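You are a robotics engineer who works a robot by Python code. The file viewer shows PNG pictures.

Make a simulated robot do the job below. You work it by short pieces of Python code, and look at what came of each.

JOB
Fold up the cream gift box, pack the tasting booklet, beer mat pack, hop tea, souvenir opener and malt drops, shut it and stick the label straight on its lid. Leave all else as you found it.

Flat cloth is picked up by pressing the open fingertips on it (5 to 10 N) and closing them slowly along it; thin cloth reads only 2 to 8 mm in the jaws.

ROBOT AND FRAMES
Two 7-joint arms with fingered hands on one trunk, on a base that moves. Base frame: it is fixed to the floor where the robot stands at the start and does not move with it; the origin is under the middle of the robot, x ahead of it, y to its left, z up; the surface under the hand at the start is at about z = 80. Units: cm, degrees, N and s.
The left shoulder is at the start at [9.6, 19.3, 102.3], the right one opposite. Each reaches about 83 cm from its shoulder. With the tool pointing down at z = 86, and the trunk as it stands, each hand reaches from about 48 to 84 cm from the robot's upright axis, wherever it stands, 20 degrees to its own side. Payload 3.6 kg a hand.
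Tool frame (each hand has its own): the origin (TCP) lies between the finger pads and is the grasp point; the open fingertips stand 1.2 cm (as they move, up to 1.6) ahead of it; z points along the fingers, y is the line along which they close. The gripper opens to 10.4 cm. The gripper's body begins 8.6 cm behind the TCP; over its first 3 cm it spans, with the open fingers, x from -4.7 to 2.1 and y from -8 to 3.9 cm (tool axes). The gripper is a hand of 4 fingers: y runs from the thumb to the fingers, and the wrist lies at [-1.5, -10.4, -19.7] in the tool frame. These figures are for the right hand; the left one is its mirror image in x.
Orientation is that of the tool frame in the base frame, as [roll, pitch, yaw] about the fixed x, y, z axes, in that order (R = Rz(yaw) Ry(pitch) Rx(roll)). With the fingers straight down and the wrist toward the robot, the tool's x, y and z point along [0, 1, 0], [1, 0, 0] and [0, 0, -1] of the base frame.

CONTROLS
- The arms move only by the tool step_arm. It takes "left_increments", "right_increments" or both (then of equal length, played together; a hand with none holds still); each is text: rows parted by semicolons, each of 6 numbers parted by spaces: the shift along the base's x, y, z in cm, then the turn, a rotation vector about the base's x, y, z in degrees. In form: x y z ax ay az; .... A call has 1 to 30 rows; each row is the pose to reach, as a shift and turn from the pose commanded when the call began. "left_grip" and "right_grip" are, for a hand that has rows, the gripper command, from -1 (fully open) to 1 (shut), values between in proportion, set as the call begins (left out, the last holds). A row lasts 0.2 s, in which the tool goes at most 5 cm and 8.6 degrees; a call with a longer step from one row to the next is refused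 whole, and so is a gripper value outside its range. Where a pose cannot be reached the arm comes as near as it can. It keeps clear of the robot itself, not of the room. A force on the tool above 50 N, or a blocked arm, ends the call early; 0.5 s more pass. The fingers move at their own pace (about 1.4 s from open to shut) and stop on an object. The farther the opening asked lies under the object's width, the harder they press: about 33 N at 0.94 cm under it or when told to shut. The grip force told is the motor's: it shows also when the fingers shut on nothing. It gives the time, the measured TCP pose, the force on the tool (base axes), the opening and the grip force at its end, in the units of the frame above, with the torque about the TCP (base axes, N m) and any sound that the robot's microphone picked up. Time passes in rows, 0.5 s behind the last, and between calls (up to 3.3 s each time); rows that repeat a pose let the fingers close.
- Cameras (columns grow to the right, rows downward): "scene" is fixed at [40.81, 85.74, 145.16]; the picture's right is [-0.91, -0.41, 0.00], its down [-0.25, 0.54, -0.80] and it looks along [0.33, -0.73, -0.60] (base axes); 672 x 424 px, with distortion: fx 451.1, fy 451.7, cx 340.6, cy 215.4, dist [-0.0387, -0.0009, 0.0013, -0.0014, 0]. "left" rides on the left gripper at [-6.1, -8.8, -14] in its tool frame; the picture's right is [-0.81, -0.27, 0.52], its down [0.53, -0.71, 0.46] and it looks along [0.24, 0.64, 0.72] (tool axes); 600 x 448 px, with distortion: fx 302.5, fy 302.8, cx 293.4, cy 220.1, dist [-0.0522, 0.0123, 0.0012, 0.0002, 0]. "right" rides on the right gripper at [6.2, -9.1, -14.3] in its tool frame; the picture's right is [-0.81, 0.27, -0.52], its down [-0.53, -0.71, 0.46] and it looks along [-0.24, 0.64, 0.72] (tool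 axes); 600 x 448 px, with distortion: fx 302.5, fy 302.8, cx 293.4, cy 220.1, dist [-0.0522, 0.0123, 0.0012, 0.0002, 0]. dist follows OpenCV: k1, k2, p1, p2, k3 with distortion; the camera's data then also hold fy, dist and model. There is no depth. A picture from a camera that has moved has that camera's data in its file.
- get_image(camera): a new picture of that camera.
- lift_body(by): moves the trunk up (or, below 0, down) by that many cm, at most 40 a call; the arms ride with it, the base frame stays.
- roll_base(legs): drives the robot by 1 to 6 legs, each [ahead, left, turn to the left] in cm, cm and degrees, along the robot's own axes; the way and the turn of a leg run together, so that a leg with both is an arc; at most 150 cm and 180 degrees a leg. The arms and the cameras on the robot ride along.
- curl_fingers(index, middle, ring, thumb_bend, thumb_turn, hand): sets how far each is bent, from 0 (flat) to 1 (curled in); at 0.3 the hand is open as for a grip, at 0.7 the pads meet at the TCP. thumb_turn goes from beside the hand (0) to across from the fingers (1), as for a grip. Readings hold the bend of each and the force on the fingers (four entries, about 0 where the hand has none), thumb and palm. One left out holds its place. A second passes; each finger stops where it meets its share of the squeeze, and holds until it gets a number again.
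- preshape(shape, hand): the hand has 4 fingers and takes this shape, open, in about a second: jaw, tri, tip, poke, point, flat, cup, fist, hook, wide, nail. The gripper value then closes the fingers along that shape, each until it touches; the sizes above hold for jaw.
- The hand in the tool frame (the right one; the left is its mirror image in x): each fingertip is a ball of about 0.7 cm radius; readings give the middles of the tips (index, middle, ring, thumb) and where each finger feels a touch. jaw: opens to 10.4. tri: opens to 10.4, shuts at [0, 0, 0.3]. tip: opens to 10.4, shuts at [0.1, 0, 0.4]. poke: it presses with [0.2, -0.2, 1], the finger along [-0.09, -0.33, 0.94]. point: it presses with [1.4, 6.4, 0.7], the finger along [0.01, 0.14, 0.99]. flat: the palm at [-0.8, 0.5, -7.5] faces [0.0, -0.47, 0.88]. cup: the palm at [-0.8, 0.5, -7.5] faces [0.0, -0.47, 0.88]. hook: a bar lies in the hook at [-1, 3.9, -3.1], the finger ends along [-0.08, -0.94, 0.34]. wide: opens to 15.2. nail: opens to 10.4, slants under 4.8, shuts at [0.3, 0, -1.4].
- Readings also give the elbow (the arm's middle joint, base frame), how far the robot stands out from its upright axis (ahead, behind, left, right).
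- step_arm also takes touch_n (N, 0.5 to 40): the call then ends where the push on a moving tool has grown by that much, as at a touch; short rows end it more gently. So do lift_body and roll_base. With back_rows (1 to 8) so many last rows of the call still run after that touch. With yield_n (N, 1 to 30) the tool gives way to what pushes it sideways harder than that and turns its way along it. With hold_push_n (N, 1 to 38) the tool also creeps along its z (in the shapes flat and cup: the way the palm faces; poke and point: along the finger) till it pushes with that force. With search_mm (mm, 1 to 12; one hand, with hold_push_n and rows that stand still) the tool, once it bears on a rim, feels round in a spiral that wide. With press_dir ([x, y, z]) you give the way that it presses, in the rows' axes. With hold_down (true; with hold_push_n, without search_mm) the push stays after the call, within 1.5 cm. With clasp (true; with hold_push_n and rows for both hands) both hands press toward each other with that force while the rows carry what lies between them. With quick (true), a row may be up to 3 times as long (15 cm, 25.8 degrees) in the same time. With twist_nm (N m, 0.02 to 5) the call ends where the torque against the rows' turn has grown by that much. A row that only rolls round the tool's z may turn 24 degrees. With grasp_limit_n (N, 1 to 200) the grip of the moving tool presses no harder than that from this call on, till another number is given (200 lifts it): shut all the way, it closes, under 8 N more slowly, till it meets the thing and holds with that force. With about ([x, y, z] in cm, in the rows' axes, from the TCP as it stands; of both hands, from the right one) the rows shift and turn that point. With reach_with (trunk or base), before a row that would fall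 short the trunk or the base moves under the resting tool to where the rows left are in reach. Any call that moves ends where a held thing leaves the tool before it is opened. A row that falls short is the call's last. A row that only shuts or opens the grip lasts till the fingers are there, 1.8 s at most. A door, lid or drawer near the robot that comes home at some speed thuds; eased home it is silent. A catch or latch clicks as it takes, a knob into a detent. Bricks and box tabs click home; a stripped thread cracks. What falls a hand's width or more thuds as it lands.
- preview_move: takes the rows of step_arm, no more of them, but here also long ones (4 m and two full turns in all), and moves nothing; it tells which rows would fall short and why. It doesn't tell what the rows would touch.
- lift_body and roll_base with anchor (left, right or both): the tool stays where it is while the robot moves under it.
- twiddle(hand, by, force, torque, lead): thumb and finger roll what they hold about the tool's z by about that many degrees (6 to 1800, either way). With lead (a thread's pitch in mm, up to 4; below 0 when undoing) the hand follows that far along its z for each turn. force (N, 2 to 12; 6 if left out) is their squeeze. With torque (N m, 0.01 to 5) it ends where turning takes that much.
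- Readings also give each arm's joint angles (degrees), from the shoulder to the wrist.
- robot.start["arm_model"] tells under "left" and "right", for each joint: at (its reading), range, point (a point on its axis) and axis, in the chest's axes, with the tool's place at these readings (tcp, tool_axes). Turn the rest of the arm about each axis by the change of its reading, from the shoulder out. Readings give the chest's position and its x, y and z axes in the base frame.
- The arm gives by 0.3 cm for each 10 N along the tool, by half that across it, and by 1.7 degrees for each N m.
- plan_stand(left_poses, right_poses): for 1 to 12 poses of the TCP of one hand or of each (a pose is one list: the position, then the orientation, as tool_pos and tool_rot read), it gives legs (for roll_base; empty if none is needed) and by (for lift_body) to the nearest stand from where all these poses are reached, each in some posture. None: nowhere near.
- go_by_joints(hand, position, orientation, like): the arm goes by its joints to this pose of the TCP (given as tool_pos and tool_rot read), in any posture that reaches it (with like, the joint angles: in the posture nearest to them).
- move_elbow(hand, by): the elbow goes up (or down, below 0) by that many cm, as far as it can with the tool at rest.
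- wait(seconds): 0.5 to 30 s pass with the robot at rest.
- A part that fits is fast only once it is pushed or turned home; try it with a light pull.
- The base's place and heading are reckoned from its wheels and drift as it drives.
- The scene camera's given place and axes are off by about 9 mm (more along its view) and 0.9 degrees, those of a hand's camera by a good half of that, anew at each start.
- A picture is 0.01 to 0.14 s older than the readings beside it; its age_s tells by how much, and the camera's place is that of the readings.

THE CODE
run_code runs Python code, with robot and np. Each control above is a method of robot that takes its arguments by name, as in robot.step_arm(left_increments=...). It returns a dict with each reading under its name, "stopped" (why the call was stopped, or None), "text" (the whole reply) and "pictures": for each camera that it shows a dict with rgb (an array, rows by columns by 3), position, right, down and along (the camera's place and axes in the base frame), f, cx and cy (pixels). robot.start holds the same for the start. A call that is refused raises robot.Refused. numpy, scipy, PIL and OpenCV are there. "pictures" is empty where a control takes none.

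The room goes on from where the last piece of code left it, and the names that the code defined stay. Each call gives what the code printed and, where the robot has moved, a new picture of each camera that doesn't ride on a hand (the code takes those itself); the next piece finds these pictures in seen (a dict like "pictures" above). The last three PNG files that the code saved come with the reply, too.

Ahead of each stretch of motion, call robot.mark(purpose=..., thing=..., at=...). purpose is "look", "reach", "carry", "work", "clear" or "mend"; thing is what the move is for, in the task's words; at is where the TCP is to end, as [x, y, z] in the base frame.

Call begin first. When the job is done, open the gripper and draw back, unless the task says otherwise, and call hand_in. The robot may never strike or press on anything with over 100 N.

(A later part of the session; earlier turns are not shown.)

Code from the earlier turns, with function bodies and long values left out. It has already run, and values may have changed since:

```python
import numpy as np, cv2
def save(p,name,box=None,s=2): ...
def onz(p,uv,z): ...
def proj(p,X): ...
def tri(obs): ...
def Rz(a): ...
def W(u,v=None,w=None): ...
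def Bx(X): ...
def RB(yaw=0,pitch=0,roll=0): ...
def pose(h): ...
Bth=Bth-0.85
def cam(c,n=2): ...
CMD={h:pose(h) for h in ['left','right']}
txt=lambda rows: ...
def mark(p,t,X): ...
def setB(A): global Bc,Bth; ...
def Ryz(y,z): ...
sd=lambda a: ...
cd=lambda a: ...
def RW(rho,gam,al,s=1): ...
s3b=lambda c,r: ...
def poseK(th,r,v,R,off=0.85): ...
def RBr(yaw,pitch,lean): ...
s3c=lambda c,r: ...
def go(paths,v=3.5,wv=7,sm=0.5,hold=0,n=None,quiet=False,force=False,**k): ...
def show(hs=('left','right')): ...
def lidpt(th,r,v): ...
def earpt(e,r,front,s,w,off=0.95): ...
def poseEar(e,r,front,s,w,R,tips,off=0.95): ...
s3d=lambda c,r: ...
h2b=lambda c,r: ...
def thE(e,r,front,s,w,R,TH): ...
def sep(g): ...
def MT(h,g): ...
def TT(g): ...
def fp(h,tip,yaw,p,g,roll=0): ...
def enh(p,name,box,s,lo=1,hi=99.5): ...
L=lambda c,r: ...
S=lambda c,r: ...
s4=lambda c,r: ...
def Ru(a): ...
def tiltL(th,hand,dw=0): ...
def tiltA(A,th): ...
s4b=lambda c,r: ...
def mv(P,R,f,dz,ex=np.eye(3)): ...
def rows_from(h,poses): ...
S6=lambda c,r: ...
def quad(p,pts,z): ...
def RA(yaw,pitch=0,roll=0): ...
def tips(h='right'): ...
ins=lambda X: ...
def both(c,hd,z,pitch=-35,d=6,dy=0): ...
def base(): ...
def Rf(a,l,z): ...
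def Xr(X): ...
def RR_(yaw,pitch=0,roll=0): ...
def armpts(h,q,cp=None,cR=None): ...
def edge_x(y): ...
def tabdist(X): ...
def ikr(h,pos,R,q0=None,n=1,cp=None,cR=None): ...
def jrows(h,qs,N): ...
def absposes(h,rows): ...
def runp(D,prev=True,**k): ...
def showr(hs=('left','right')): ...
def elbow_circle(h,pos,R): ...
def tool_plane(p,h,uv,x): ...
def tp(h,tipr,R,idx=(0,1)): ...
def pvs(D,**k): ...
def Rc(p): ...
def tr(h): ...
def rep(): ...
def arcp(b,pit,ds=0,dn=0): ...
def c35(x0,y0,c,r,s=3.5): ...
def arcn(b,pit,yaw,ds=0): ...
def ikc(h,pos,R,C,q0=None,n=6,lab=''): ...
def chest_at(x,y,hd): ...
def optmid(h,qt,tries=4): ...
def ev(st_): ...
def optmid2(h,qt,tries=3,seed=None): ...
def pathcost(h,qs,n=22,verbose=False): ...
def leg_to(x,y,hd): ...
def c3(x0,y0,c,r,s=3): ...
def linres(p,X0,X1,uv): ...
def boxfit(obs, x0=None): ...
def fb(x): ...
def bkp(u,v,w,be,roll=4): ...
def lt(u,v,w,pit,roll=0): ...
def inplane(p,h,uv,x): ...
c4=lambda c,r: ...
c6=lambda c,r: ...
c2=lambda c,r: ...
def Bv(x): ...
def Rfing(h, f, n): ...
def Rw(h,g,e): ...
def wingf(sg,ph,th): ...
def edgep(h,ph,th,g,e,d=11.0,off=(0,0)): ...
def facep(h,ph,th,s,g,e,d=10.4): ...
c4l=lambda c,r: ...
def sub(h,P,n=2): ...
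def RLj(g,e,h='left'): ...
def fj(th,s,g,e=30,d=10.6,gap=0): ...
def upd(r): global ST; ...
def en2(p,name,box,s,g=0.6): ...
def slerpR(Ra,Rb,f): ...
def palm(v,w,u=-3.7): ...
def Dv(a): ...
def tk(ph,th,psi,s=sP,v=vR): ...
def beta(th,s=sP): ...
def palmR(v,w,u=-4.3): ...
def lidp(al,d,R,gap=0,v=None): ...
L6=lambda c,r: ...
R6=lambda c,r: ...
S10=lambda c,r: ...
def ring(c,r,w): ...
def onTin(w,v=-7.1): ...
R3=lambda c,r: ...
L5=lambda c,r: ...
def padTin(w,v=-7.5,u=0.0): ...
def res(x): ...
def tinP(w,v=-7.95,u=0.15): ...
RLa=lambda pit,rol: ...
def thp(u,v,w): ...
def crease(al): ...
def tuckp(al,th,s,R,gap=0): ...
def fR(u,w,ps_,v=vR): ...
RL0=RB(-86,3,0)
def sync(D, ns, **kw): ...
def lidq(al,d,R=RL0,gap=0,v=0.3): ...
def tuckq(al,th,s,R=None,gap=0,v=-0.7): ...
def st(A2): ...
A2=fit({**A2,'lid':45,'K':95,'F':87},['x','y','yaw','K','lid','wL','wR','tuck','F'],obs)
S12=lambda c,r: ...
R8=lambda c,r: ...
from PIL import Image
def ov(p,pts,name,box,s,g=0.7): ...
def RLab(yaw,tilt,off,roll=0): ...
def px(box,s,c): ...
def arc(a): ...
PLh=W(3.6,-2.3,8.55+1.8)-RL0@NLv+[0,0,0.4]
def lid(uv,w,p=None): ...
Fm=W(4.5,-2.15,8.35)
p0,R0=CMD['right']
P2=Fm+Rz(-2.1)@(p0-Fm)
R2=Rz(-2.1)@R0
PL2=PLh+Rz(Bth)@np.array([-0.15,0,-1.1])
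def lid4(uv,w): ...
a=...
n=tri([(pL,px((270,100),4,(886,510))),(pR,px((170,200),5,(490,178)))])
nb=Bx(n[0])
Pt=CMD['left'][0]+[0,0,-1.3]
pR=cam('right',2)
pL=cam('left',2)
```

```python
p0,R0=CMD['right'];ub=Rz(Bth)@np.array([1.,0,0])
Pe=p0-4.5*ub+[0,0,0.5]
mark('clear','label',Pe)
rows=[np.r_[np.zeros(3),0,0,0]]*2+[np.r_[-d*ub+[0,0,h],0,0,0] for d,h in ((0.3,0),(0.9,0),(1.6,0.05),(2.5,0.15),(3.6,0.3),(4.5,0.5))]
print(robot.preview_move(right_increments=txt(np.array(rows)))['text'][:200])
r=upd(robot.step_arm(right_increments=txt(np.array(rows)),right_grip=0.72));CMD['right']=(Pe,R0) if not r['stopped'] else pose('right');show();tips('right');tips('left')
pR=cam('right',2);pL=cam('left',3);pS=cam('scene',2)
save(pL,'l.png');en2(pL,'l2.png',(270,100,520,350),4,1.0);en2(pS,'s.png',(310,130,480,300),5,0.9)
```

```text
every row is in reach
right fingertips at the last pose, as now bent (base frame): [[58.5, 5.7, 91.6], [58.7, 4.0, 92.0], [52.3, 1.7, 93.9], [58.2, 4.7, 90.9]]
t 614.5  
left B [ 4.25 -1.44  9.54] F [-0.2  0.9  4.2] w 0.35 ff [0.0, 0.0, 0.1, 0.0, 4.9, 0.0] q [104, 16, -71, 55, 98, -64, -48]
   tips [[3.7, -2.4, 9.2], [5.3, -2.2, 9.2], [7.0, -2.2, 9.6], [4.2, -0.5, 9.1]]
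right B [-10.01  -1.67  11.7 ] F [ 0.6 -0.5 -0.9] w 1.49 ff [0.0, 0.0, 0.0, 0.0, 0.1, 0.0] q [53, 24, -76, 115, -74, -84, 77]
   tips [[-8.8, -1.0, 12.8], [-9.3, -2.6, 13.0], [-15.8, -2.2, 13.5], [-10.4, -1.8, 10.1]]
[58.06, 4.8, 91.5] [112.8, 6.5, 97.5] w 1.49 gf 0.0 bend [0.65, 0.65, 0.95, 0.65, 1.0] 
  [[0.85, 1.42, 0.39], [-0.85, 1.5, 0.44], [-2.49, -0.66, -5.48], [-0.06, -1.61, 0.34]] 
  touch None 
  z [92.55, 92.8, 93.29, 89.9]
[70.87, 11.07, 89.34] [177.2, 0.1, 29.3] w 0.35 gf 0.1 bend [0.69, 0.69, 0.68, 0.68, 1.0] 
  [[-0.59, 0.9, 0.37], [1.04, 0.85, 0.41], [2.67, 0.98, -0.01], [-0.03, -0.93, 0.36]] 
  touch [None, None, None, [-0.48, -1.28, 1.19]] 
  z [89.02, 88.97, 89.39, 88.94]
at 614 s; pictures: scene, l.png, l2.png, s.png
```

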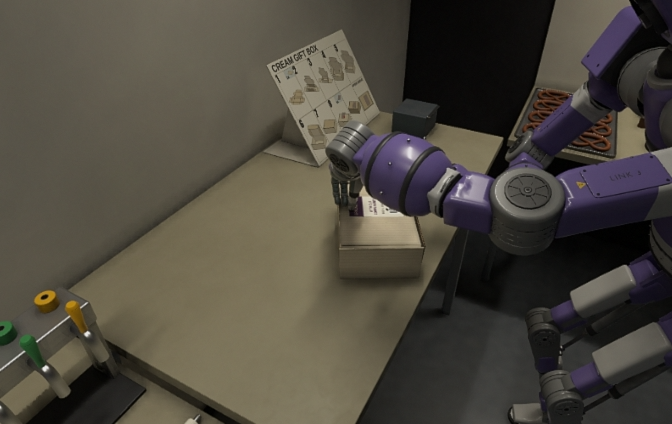

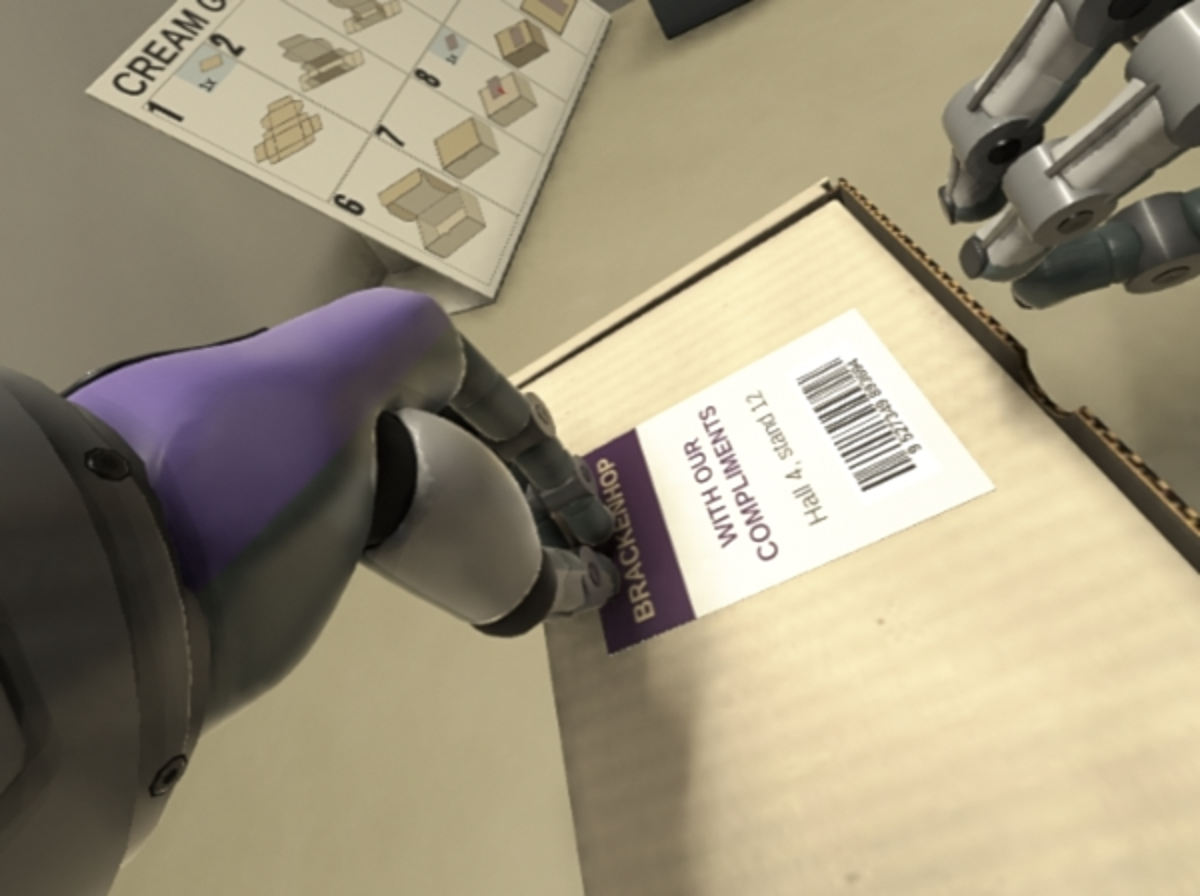

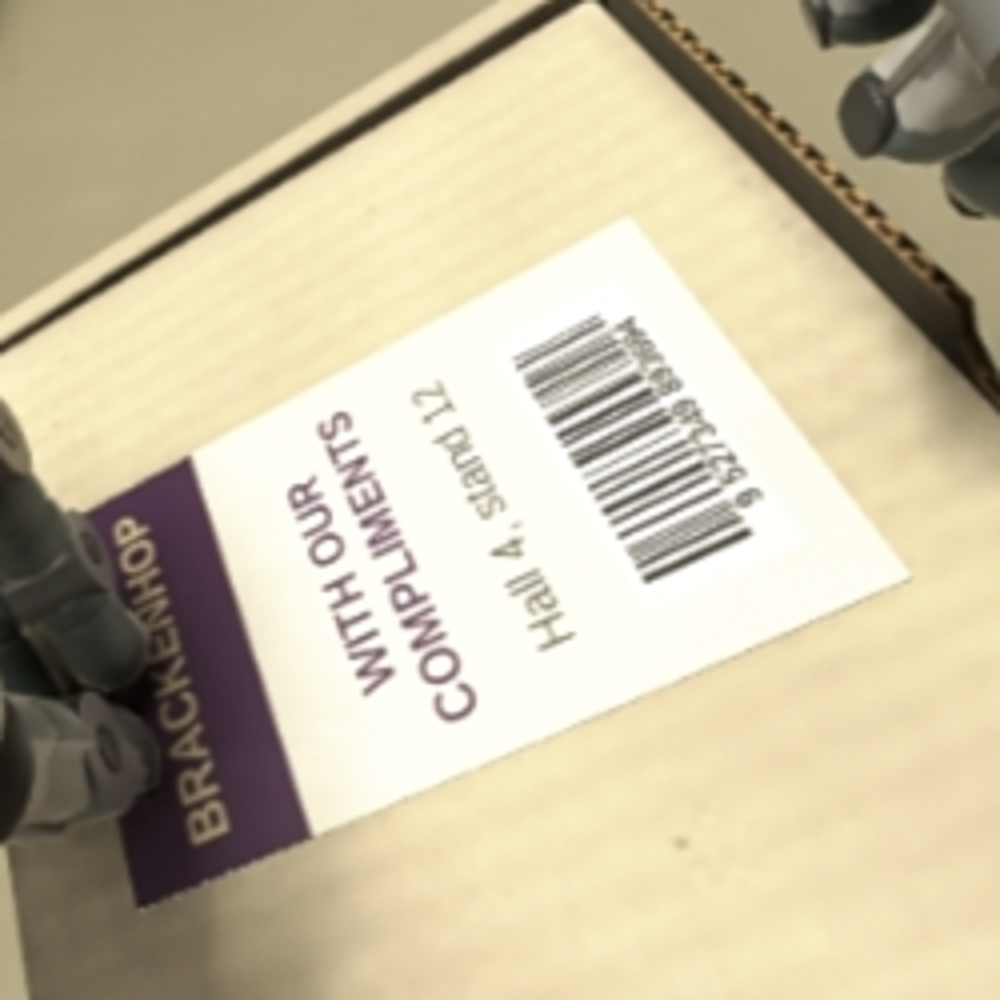

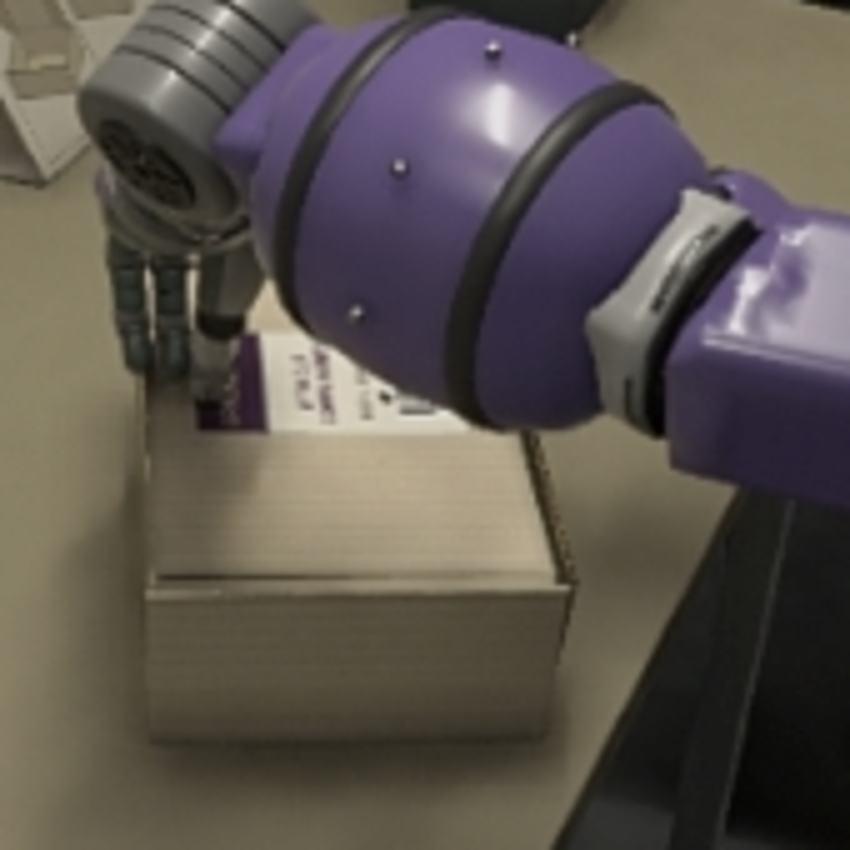

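```python
def wl(u): return 8.35-0.25*(6.5-u)/15.3
def on(uv):
    w=8.25
    for _ in range(3):
        x=Bx(onz(pL,uv,79.8+w)[0]);w=wl(x[0])
    return x.round(2)
f4=lambda c:on(px((270,100),4,c));f2=lambda c:on(px((0,0),2,c))
a,b,c,d=f4((137,909)),f4((911,577)),f4((630,217)),f4((95,510))
print('FL',a,'NL',b,'NR',c,'right edge pt',d)
ang=lambda p,q:np.degrees(np.arctan2(p[1]-q[1],p[0]-q[0])).round(1)
print('yaw',ang(a,b),ang(d,c),ang(b,c)-90)
e,f,g,h,i=f2((522,389)),f2((835,198)),f2((1198,572)),f2((543,625)),f2((584,893))
print('lid right',e,f,ang(e,f),'front',g,ang(g,f)-90,'hinge',h,i,ang(i,h)-90)
```

```text
FL [4.4  1.56 8.32] NL [-6.86  1.72  8.13] NR [-6.97 -5.8   8.13] right edge pt [ 3.49 -5.86  8.3 ]
yaw -0.8 -0.3 -0.7999999999999972
lid right [  5.74 -11.18   8.34] [ -8.97 -11.25   8.1 ] 0.3 front [-8.93  5.12  8.1 ] -0.09999999999999432 hinge [ 6.47 -0.24  8.35] [6.48 7.08 8.35] -0.09999999999999432
at 614 s; pictures: none, as the robot has not moved
```

```python
PRf=W(-13,-23,19);RRf=RLab(14,30,-15)
pathR=[(W(-11.8,-4,14.5),RLab(22,24,-15)),(W(-12.5,-12,17.5),RLab(19,27,-15)),(PRf,RRf)]
print(pvs({'right':pathR}))
mark('clear','label',PRf)
r=go({'right':pathR},v=3.2,right_grip=-1)
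Z=lambda n:';'.join(['0 0 0 0 0 0']*n)
mark('work','label',pose('left')[0])
r=upd(robot.step_arm(left_increments=Z(4),hold_push_n=12));show(['left']);tips('left')
p,R=pose('left');CMD['left']=(p-[0,0,0.45],RL0)
Pc=W(-1.2,-2.1,9.8)
mark('work','label',Pc)
r=go({'left':[(p+[0,0,1.3]-0.3*ub,RL0,1.0),(Pc+[0,0,1.3]+0.8*ub,RL0,1.8),(Pc+[0,0,0.05],RL0,0.7)]},v=1.8)
r=upd(robot.step_arm(left_increments=Z(6),hold_push_n=14));show(['left']);tips('left')
pL=cam('left',2);save(pL,'l.png')
```

```text
ok
t 616.8  
right B [-13.23 -22.87  18.93] F [0.2 0.1 0.5] w 9.58 ff [0.1, 0.0, 0.0, 0.0, 0.1, 0.1] q [53, 64, -59, 141, -47, -83, 83]
   tips [[-9.7, -22.7, 23.7], [-10.4, -24.5, 23.9], [-18.8, -22.8, 21.4], [-16.2, -22.3, 13.6]]
t 618.0  
left B [ 4.23 -1.46  9.52] F [-0.9  1.5 13.6] w 0.34 ff [0.1, 0.0, 0.0, 0.1, 13.1, 0.0] q [104, 16, -71, 55, 98, -64, -48]
   tips [[3.7, -2.4, 9.2], [5.3, -2.2, 9.2], [7.0, -2.2, 9.6], [4.1, -0.6, 9.1]]
[70.86, 11.05, 89.32] [177.1, 0.0, 29.3] w 0.34 gf 0.1 bend [0.69, 0.69, 0.68, 0.69, 1.0] 
  [[-0.59, 0.9, 0.37], [1.04, 0.85, 0.41], [2.67, 0.98, -0.01], [-0.03, -0.93, 0.36]] 
  touch [None, None, None, [-0.45, -1.32, 1.22]] 
  z [89.0, 88.95, 89.38, 88.91]
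t 620.1  
left B [-1.22 -2.07  9.62] F [-0.9  0.3  0.4] w 0.45 ff [0.1, 0.0, 0.2, 0.1, 0.1, 0.1] q [101, 24, -72, 76, 92, -60, -33]
   tips [[-1.7, -3.0, 9.3], [-0.1, -2.9, 9.3], [1.5, -2.9, 9.7], [-1.3, -1.0, 9.2]]
t 621.4  
left B [-1.23 -2.    9.42] F [-0.6  2.6 14.3] w 0.23 ff [0.1, 0.0, 0.1, 0.1, 14.0, 0.0] q [101, 23, -72, 75, 92, -61, -33]
   tips [[-1.7, -3.0, 9.1], [-0.1, -2.8, 9.1], [1.5, -2.8, 9.5], [-1.3, -1.0, 9.0]]
[66.15, 8.24, 89.22] [177.2, 0.0, 29.3] w 0.23 gf 0.1 bend [0.69, 0.69, 0.68, 0.69, 1.0] 
  [[-0.59, 0.9, 0.37], [1.04, 0.85, 0.41], [2.67, 0.98, -0.01], [-0.01, -1.04, 0.32]] 
  touch [None, None, None, [-0.35, -1.36, 1.16]] 
  z [88.89, 88.85, 89.28, 88.85]
at 621 s; pictures: scene, l.png
```

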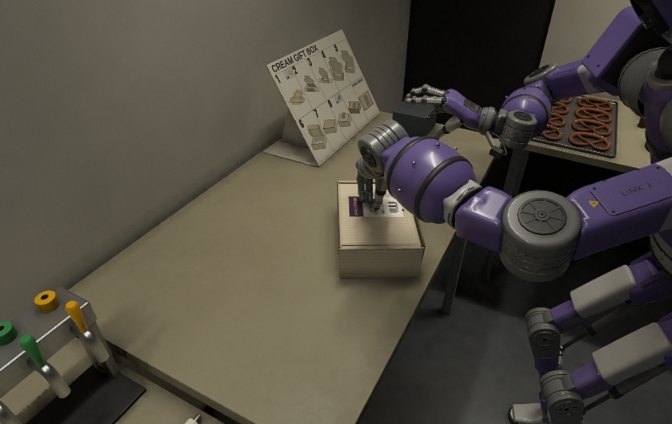

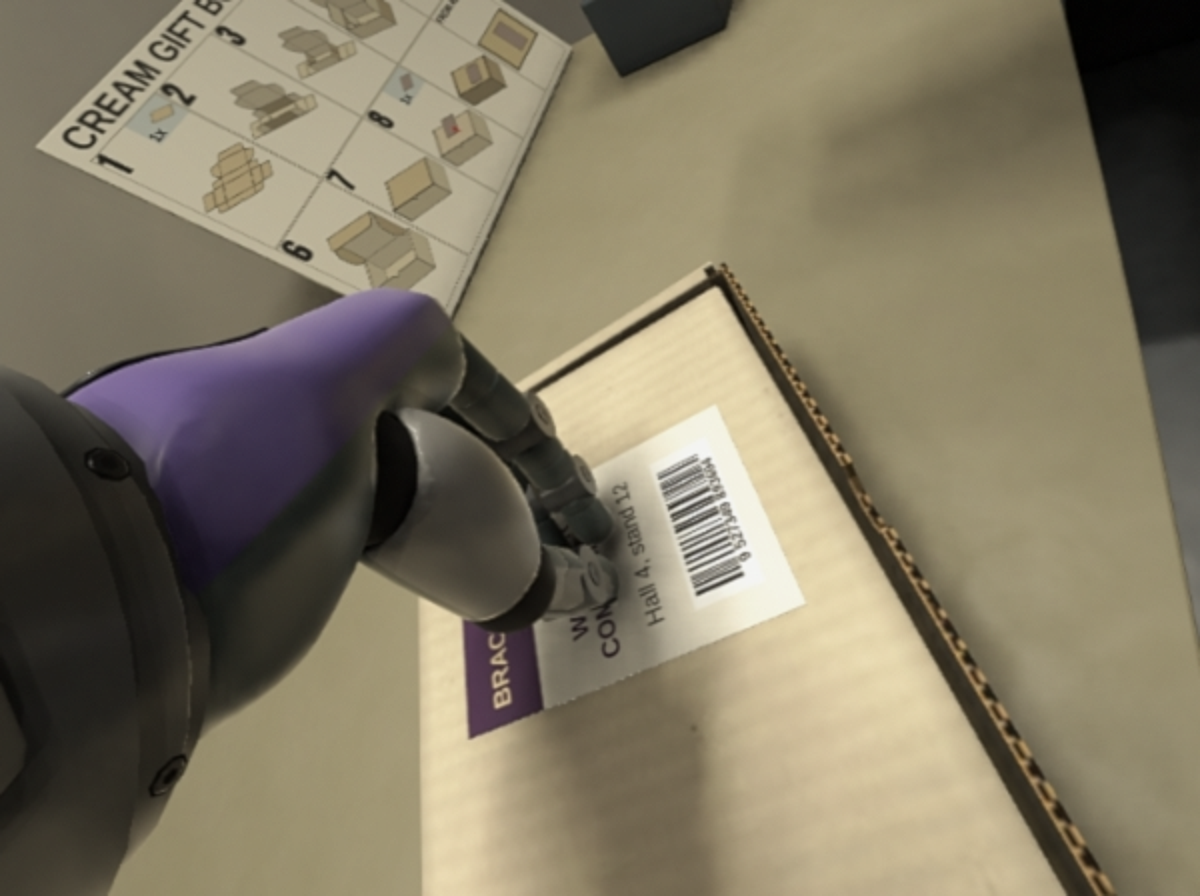

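```python
RL1=RB(-88,0,0)
p,R=pose('left');CMD['left']=(p-[0,0,0.3],RL0)
Pn=W(-5.0,-2.1,9.75)
mark('work','label',Pn)
r=go({'left':[(p+[0,0,1.5]-0.3*ub,RL0,1.0),(Pn+[0,0,1.4]+0.6*ub,RL1,1.4),(Pn,RL1,0.7)]},v=1.4,left_grip=0.3)
r=upd(robot.step_arm(left_increments=Z(6),hold_push_n=14));show(['left']);tips('left')
p,R=pose('left');CMD['left']=(p-[0,0,0.3],RL1)
Pf=W(3.2,-2.1,9.85)
mark('work','label',Pf)
r=go({'left':[(p+[0,0,1.5]+0.3*ub,RL1,1.0),(Pf+[0,0,1.3]-0.8*ub,RL1,2.2),(Pf,RL1,0.7)]},v=2.2)
r=upd(robot.step_arm(left_increments=Z(6),hold_push_n=14));show(['left']);tips('left')
pL=cam('left',2);save(pL,'l.png')
```

```text
t 623.2  
left B [-4.89 -2.08  9.32] F [ 0.  -0.7  2.7] w 3.64 ff [0.3, 0.1, 0.0, 0.0, 2.0, 0.0] q [101, 25, -74, 84, 88, -62, -26]
   tips [[-5.4, -4.6, 8.9], [-3.7, -4.6, 8.9], [-2.1, -4.5, 9.3], [-5.1, 0.5, 9.0]]
t 624.9  
left B [-5.06 -2.23  9.33] F [ 0.2  0.7 11.9] w 3.68 ff [2.9, 2.2, 0.1, 0.1, 7.6, 0.0] q [100, 25, -74, 84, 88, -62, -26]
   tips [[-5.5, -4.5, 8.9], [-3.8, -4.6, 9.1], [-2.3, -4.7, 9.4], [-5.2, 0.5, 9.0]]
[62.78, 6.4, 89.13] [179.9, -0.2, 27.3] w 3.68 gf 7.8 bend [0.57, 0.57, 0.56, 0.55, 1.0] 
  [[-0.54, 2.3, 0.41], [1.15, 2.41, 0.28], [2.71, 2.56, -0.01], [-0.01, -2.68, 0.36]] 
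  touch [[-0.9, 2.46, 1.23], [1.26, 2.23, 1.1], None, [-0.47, -2.97, 1.23]] 
  z [88.72, 88.86, 89.15, 88.77]
t 626.1 stopped in row 4 (left hand): the held thing left the tool; the commanded pose is now the measured one ['stopped in row 4 (left hand): the held thing left the tool; the commanded pose is now the measured one']
left B [-4.56 -2.23  9.93] F [-0.5 -0.1 -0.7] w 3.47 ff [0.0, 0.1, 0.0, 0.0, 0.1, 0.1] q [101, 25, -73, 84, 88, -63, -27]
   tips [[-5.1, -4.8, 9.5], [-3.4, -4.7, 9.5], [-1.8, -4.7, 9.9], [-4.7, 0.4, 9.7]]
Traceback (most recent call last):
  File "code329", line 10, in <module>
    r=go({'left':[(p+[0,0,1.5]+0.3*ub,RL1,1.0),(Pf+[0,0,1.3]-0.8*ub,RL1,2.2),(Pf,RL1,0.7)]},v=2.2)
  File "code45", line 10, in go
    raise RuntimeError('stopped: '+r['stopped'])
RuntimeError: stopped: stopped in row 4 (left hand): the held thing left the tool; the commanded pose is now the measured one
at 626 s; pictures: scene
```

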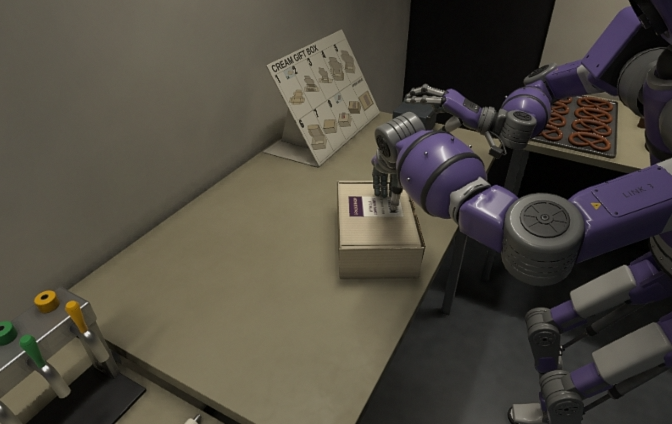

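```python
p,R=pose('left');CMD['left']=(p+[0,0,0.35],RL1)
mark('work','label',Pf)
r=go({'left':[(p+[0,0,1.2]+1.5*ub,RL1,1.6),(Pf+[0,0,1.3]-0.8*ub,RL1,2.2),(Pf+[0,0,0.1],RL1,0.7)]},v=2.2)
r=upd(robot.step_arm(left_increments=Z(6),hold_push_n=14));show(['left']);tips('left')
pL=cam('left',2);save(pL,'l.png')
```

```text
t 628.1  
left B [ 3.23 -2.08  9.64] F [-0.9 -0.2  0.3] w 3.47 ff [0.0, 0.0, 0.0, 0.1, 0.1, 0.0] q [103, 14, -69, 55, 94, -68, -46]
   tips [[2.7, -4.6, 9.2], [4.4, -4.5, 9.2], [6.0, -4.5, 9.6], [3.1, 0.6, 9.4]]
t 629.9  
left B [ 3.34 -2.25  9.44] F [ 0.2  1.1 14.2] w 3.8 ff [1.9, 1.8, 0.0, 0.1, 10.2, 0.0] q [103, 14, -69, 55, 93, -67, -46]
   tips [[2.8, -4.8, 9.0], [4.5, -4.7, 9.1], [6.1, -4.7, 9.5], [3.2, 0.5, 9.1]]
[70.39, 9.95, 89.24] [179.8, -0.1, 27.4] w 3.8 gf 0.0 bend [0.57, 0.56, 0.56, 0.55, 1.0] 
  [[-0.61, 2.53, 0.42], [1.09, 2.49, 0.4], [2.71, 2.56, -0.01], [-0.04, -2.72, 0.33]] 
  touch [[-0.94, 2.59, 1.22], [0.95, 2.35, 1.22], None, [-0.3, -2.96, 1.25]] 
  z [88.83, 88.85, 89.26, 88.9]
at 630 s; pictures: scene, l.png
```

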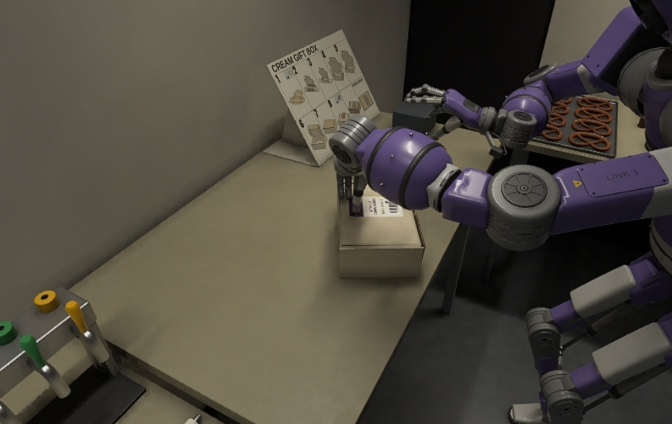

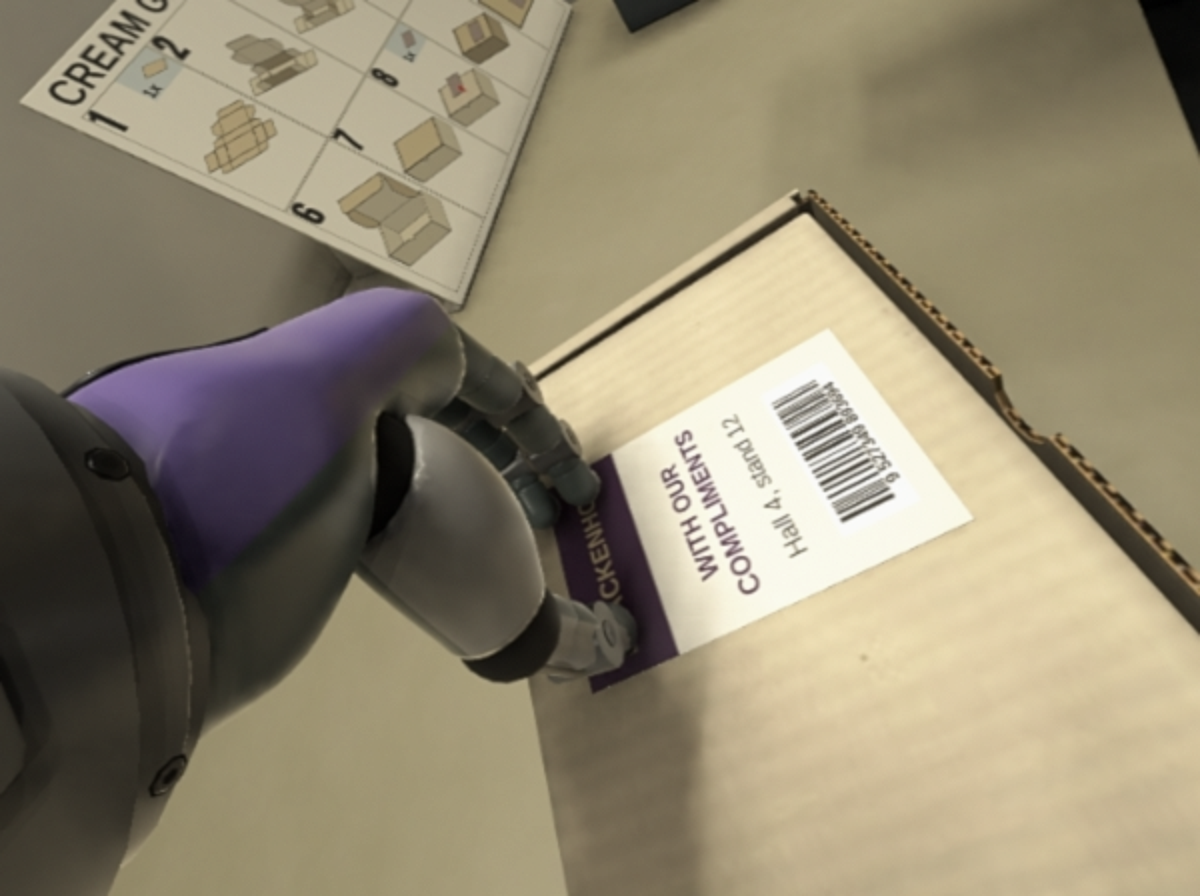

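```python
p,R=pose('left');CMD['left']=(p-[0,0,0.2],RL1)
Pu=W(2.8,3.5,19)
mark('clear','label',Pu)
try:
    r=go({'left':[(p+[0,0,2.5],RL1,1.5),(Pu,RL0)]},v=3)
except RuntimeError as e:
    print(e)
pL=cam('left',4);pS=cam('scene',4);pR=cam('right',2)
save(pL,'l.png');save(pR,'r.png');en2(pS,'s.png',(310,130,480,300),5,0.9)
```

```text
left off by 0.67 0.2
t 631.9  
left B [ 2.58  3.51 18.37] F [ 0.5 -0.1  0. ] w 3.64 ff [0.0, 0.1, 0.0, 0.0, 0.0, 0.0] q [107, 26, -62, 69, 96, -74, -39]
   tips [[2.2, 0.8, 18.0], [3.8, 1.1, 18.1], [5.5, 1.1, 18.5], [2.4, 6.1, 18.0]]
at 632 s; pictures: scene, l.png, r.png, s.png
```

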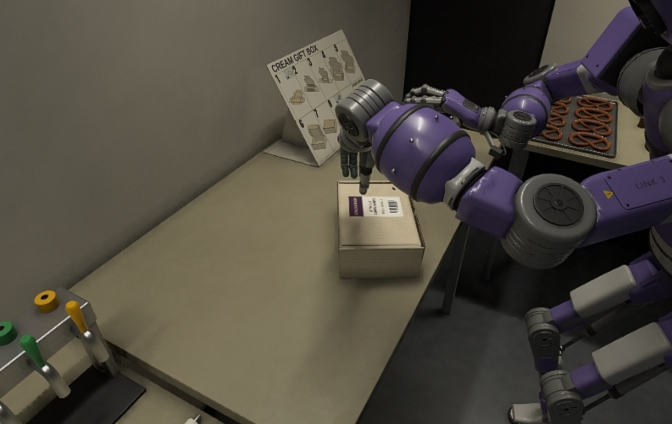

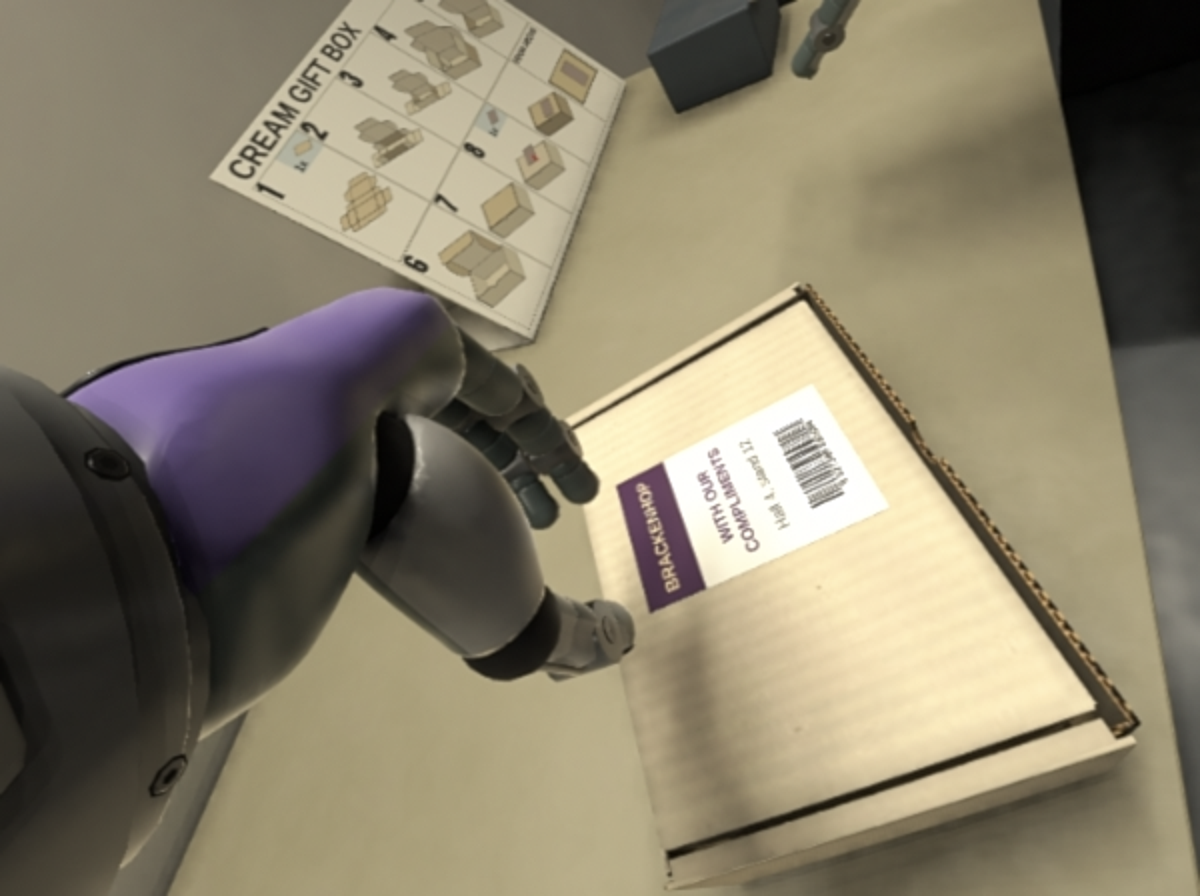

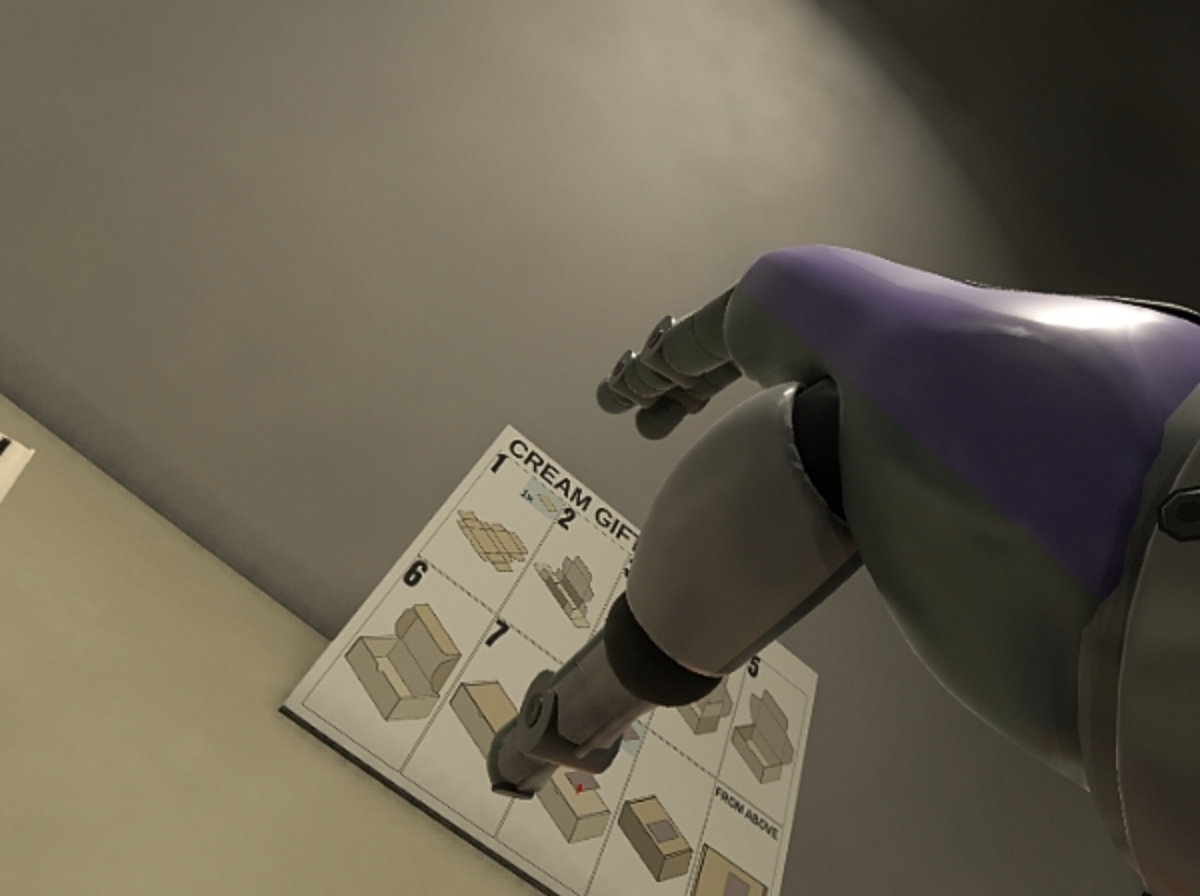

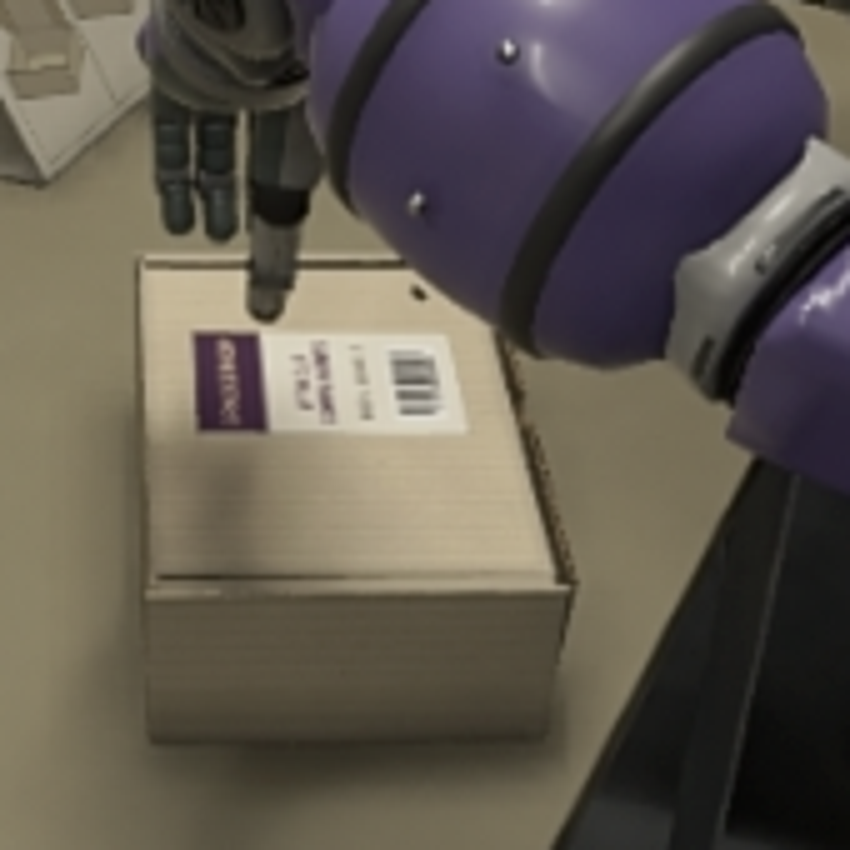

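```python
us=np.linspace(9,-12,630);vs=np.linspace(14,-14,840)
U,V=np.meshgrid(us,vs,indexing='ij');Wh=8.35-0.25*(6.5-U)/15.3
X=np.array([W(0,0,0)])+np.c_[U.ravel(),V.ravel(),Wh.ravel()]@Rz(Bth).T
uv=proj(pL,X).reshape(630,840,2).astype(np.float32)
top=cv2.remap(pL['rgb'].astype(np.uint8),uv[...,0],uv[...,1],cv2.INTER_CUBIC)
Image.fromarray(top).save('top.png')
s0=robot.start['pictures']['scene']['rgb']
Image.fromarray(np.vstack([s0,pS['rgb'].astype(np.uint8)])).resize((1008,1272),Image.LANCZOS).save('cmp.png')
en2(pS,'s.png',(330,225,435,290),10,0.7)
print(A2)
```

```text
{'F': np.float64(82.50210368379544), 'K': np.float64(95.80132032308312), 'lid': np.float64(48.735466736994844), 'tuck': np.float64(104.98936603689226), 'wL': np.float64(93.67702528490966), 'wR': np.float64(92.58401445034492), 'eFL': 90, 'eFR': 90, 'eKL': 90, 'eKR': 90, 'sL': 90, 'sR': 90, 'aL': 90, 'bL': 90, 'aR': 90, 'bR': 90, 'x': np.float64(66.11044092881605), 'y': np.float64(10.023611845906595), 'z': 80.1, 'yaw': np.float64(25.005661178135906), 'pitch': 0, 'roll': np.float64(0.25886723639340853)}
at 632 s; pictures: top.png, cmp.png, s.png
```

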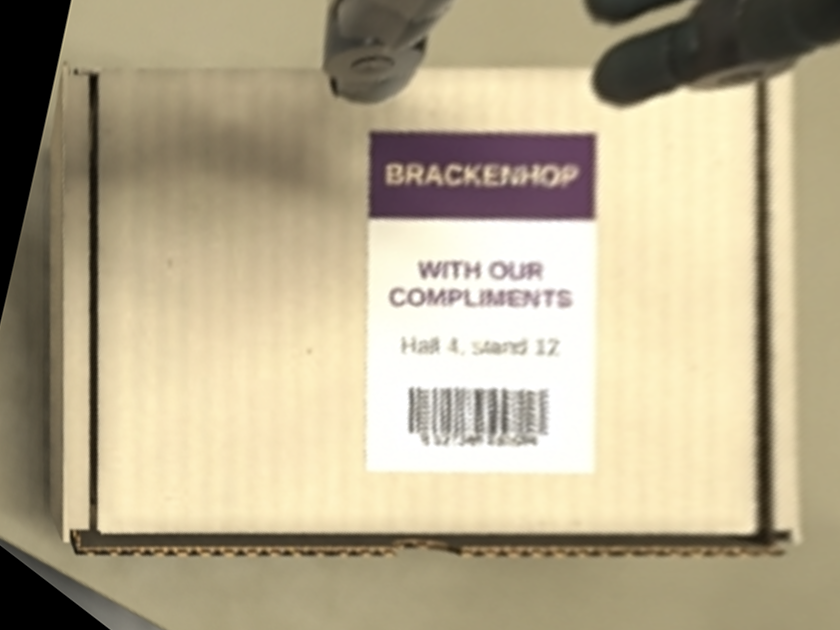

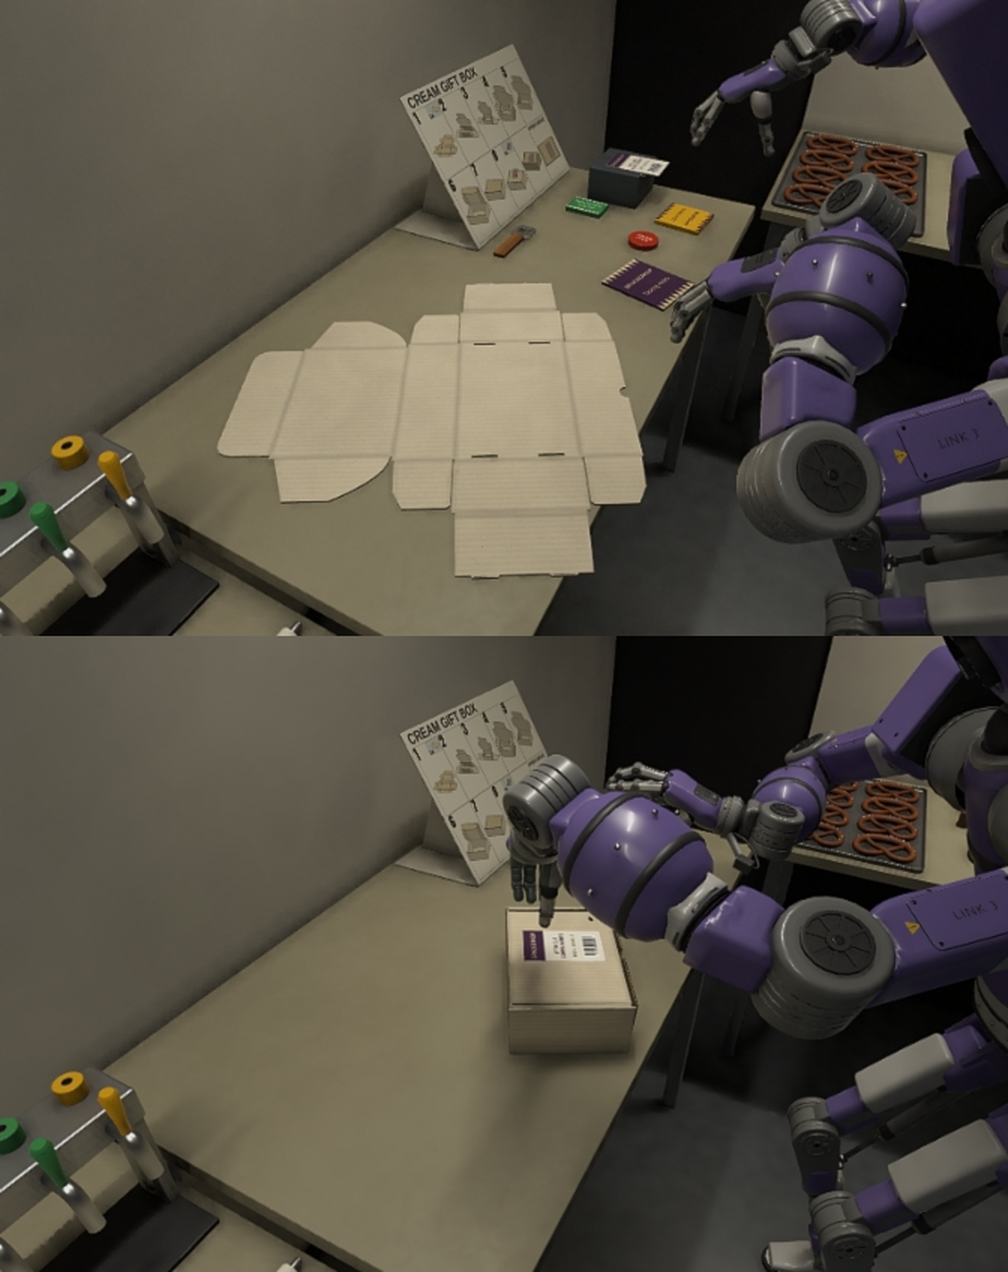

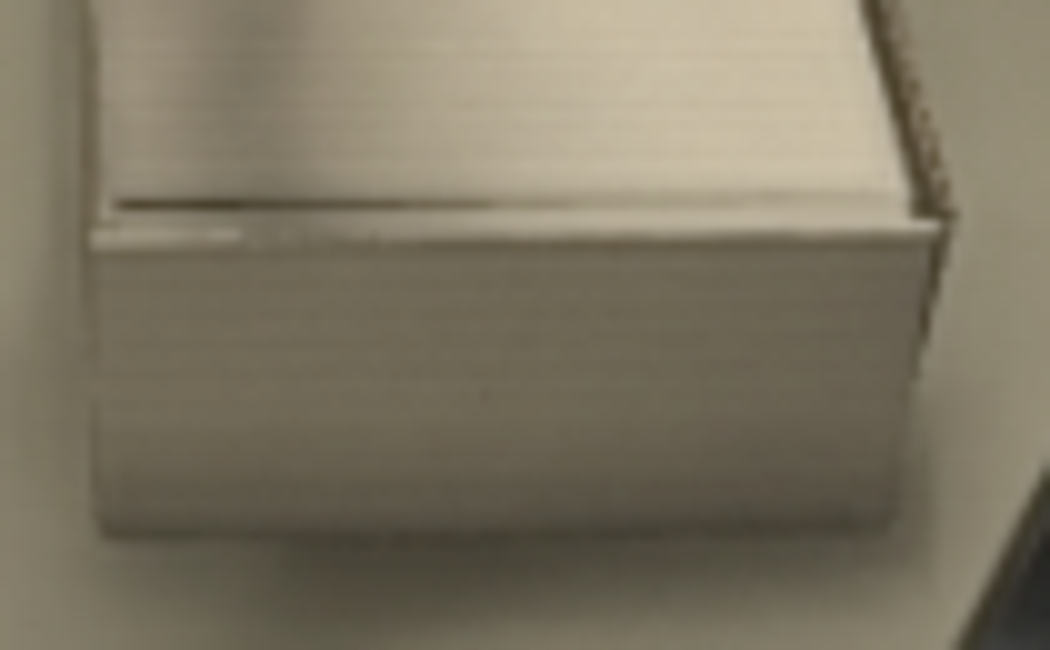

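```python
CMD['left']=(pose('left')[0]+[0,0,0.35],RL0)
PLf=W(-6,21,24);RLf=RB(-75,20,0)
path=[(W(0,9,21.5),RB(-83,8,0)),(PLf,RLf)]
t=pvs({'left':path});print(t)
if t=='ok':
    mark('clear','gift box',PLf)
    r=go({'left':path},v=3.2,left_grip=-1);show()
    pS=cam('scene',3);pL=cam('left',3);save(pS,'s.png');save(pL,'l.png')
```

```text
ok
t 636.2  
left B [-6.   21.12 23.51] F [-0.3  0.   0.6] w 9.78 ff [0.0, 0.1, 0.0, 0.1, 0.0, 0.0] q [87, 70, -46, 106, 117, -59, -39]
   tips [[-5.2, 15.7, 25.2], [-3.5, 15.9, 25.2], [-1.9, 16.5, 25.5], [-7.5, 26.4, 21.3]]
t 636.2  
left B [-6.   21.12 23.51] F [-0.3  0.   0.6] w 9.78 ff [0.0, 0.1, 0.0, 0.1, 0.0, 0.0] q [87, 70, -46, 106, 117, -59, -39]
   tips [[-5.2, 15.7, 25.2], [-3.5, 15.9, 25.2], [-1.9, 16.5, 25.5], [-7.5, 26.4, 21.3]]
right B [-13.11 -22.99  18.89] F [-0.8  0.6  0.1] w 9.58 ff [0.0, 0.1, 0.0, 0.1, 0.0, 0.1] q [53, 64, -59, 141, -47, -83, 83]
   tips [[-9.6, -22.8, 23.6], [-10.3, -24.6, 23.9], [-18.6, -22.9, 21.3], [-16.0, -22.4, 13.6]]
at 636 s; pictures: scene, s.png, l.png
```

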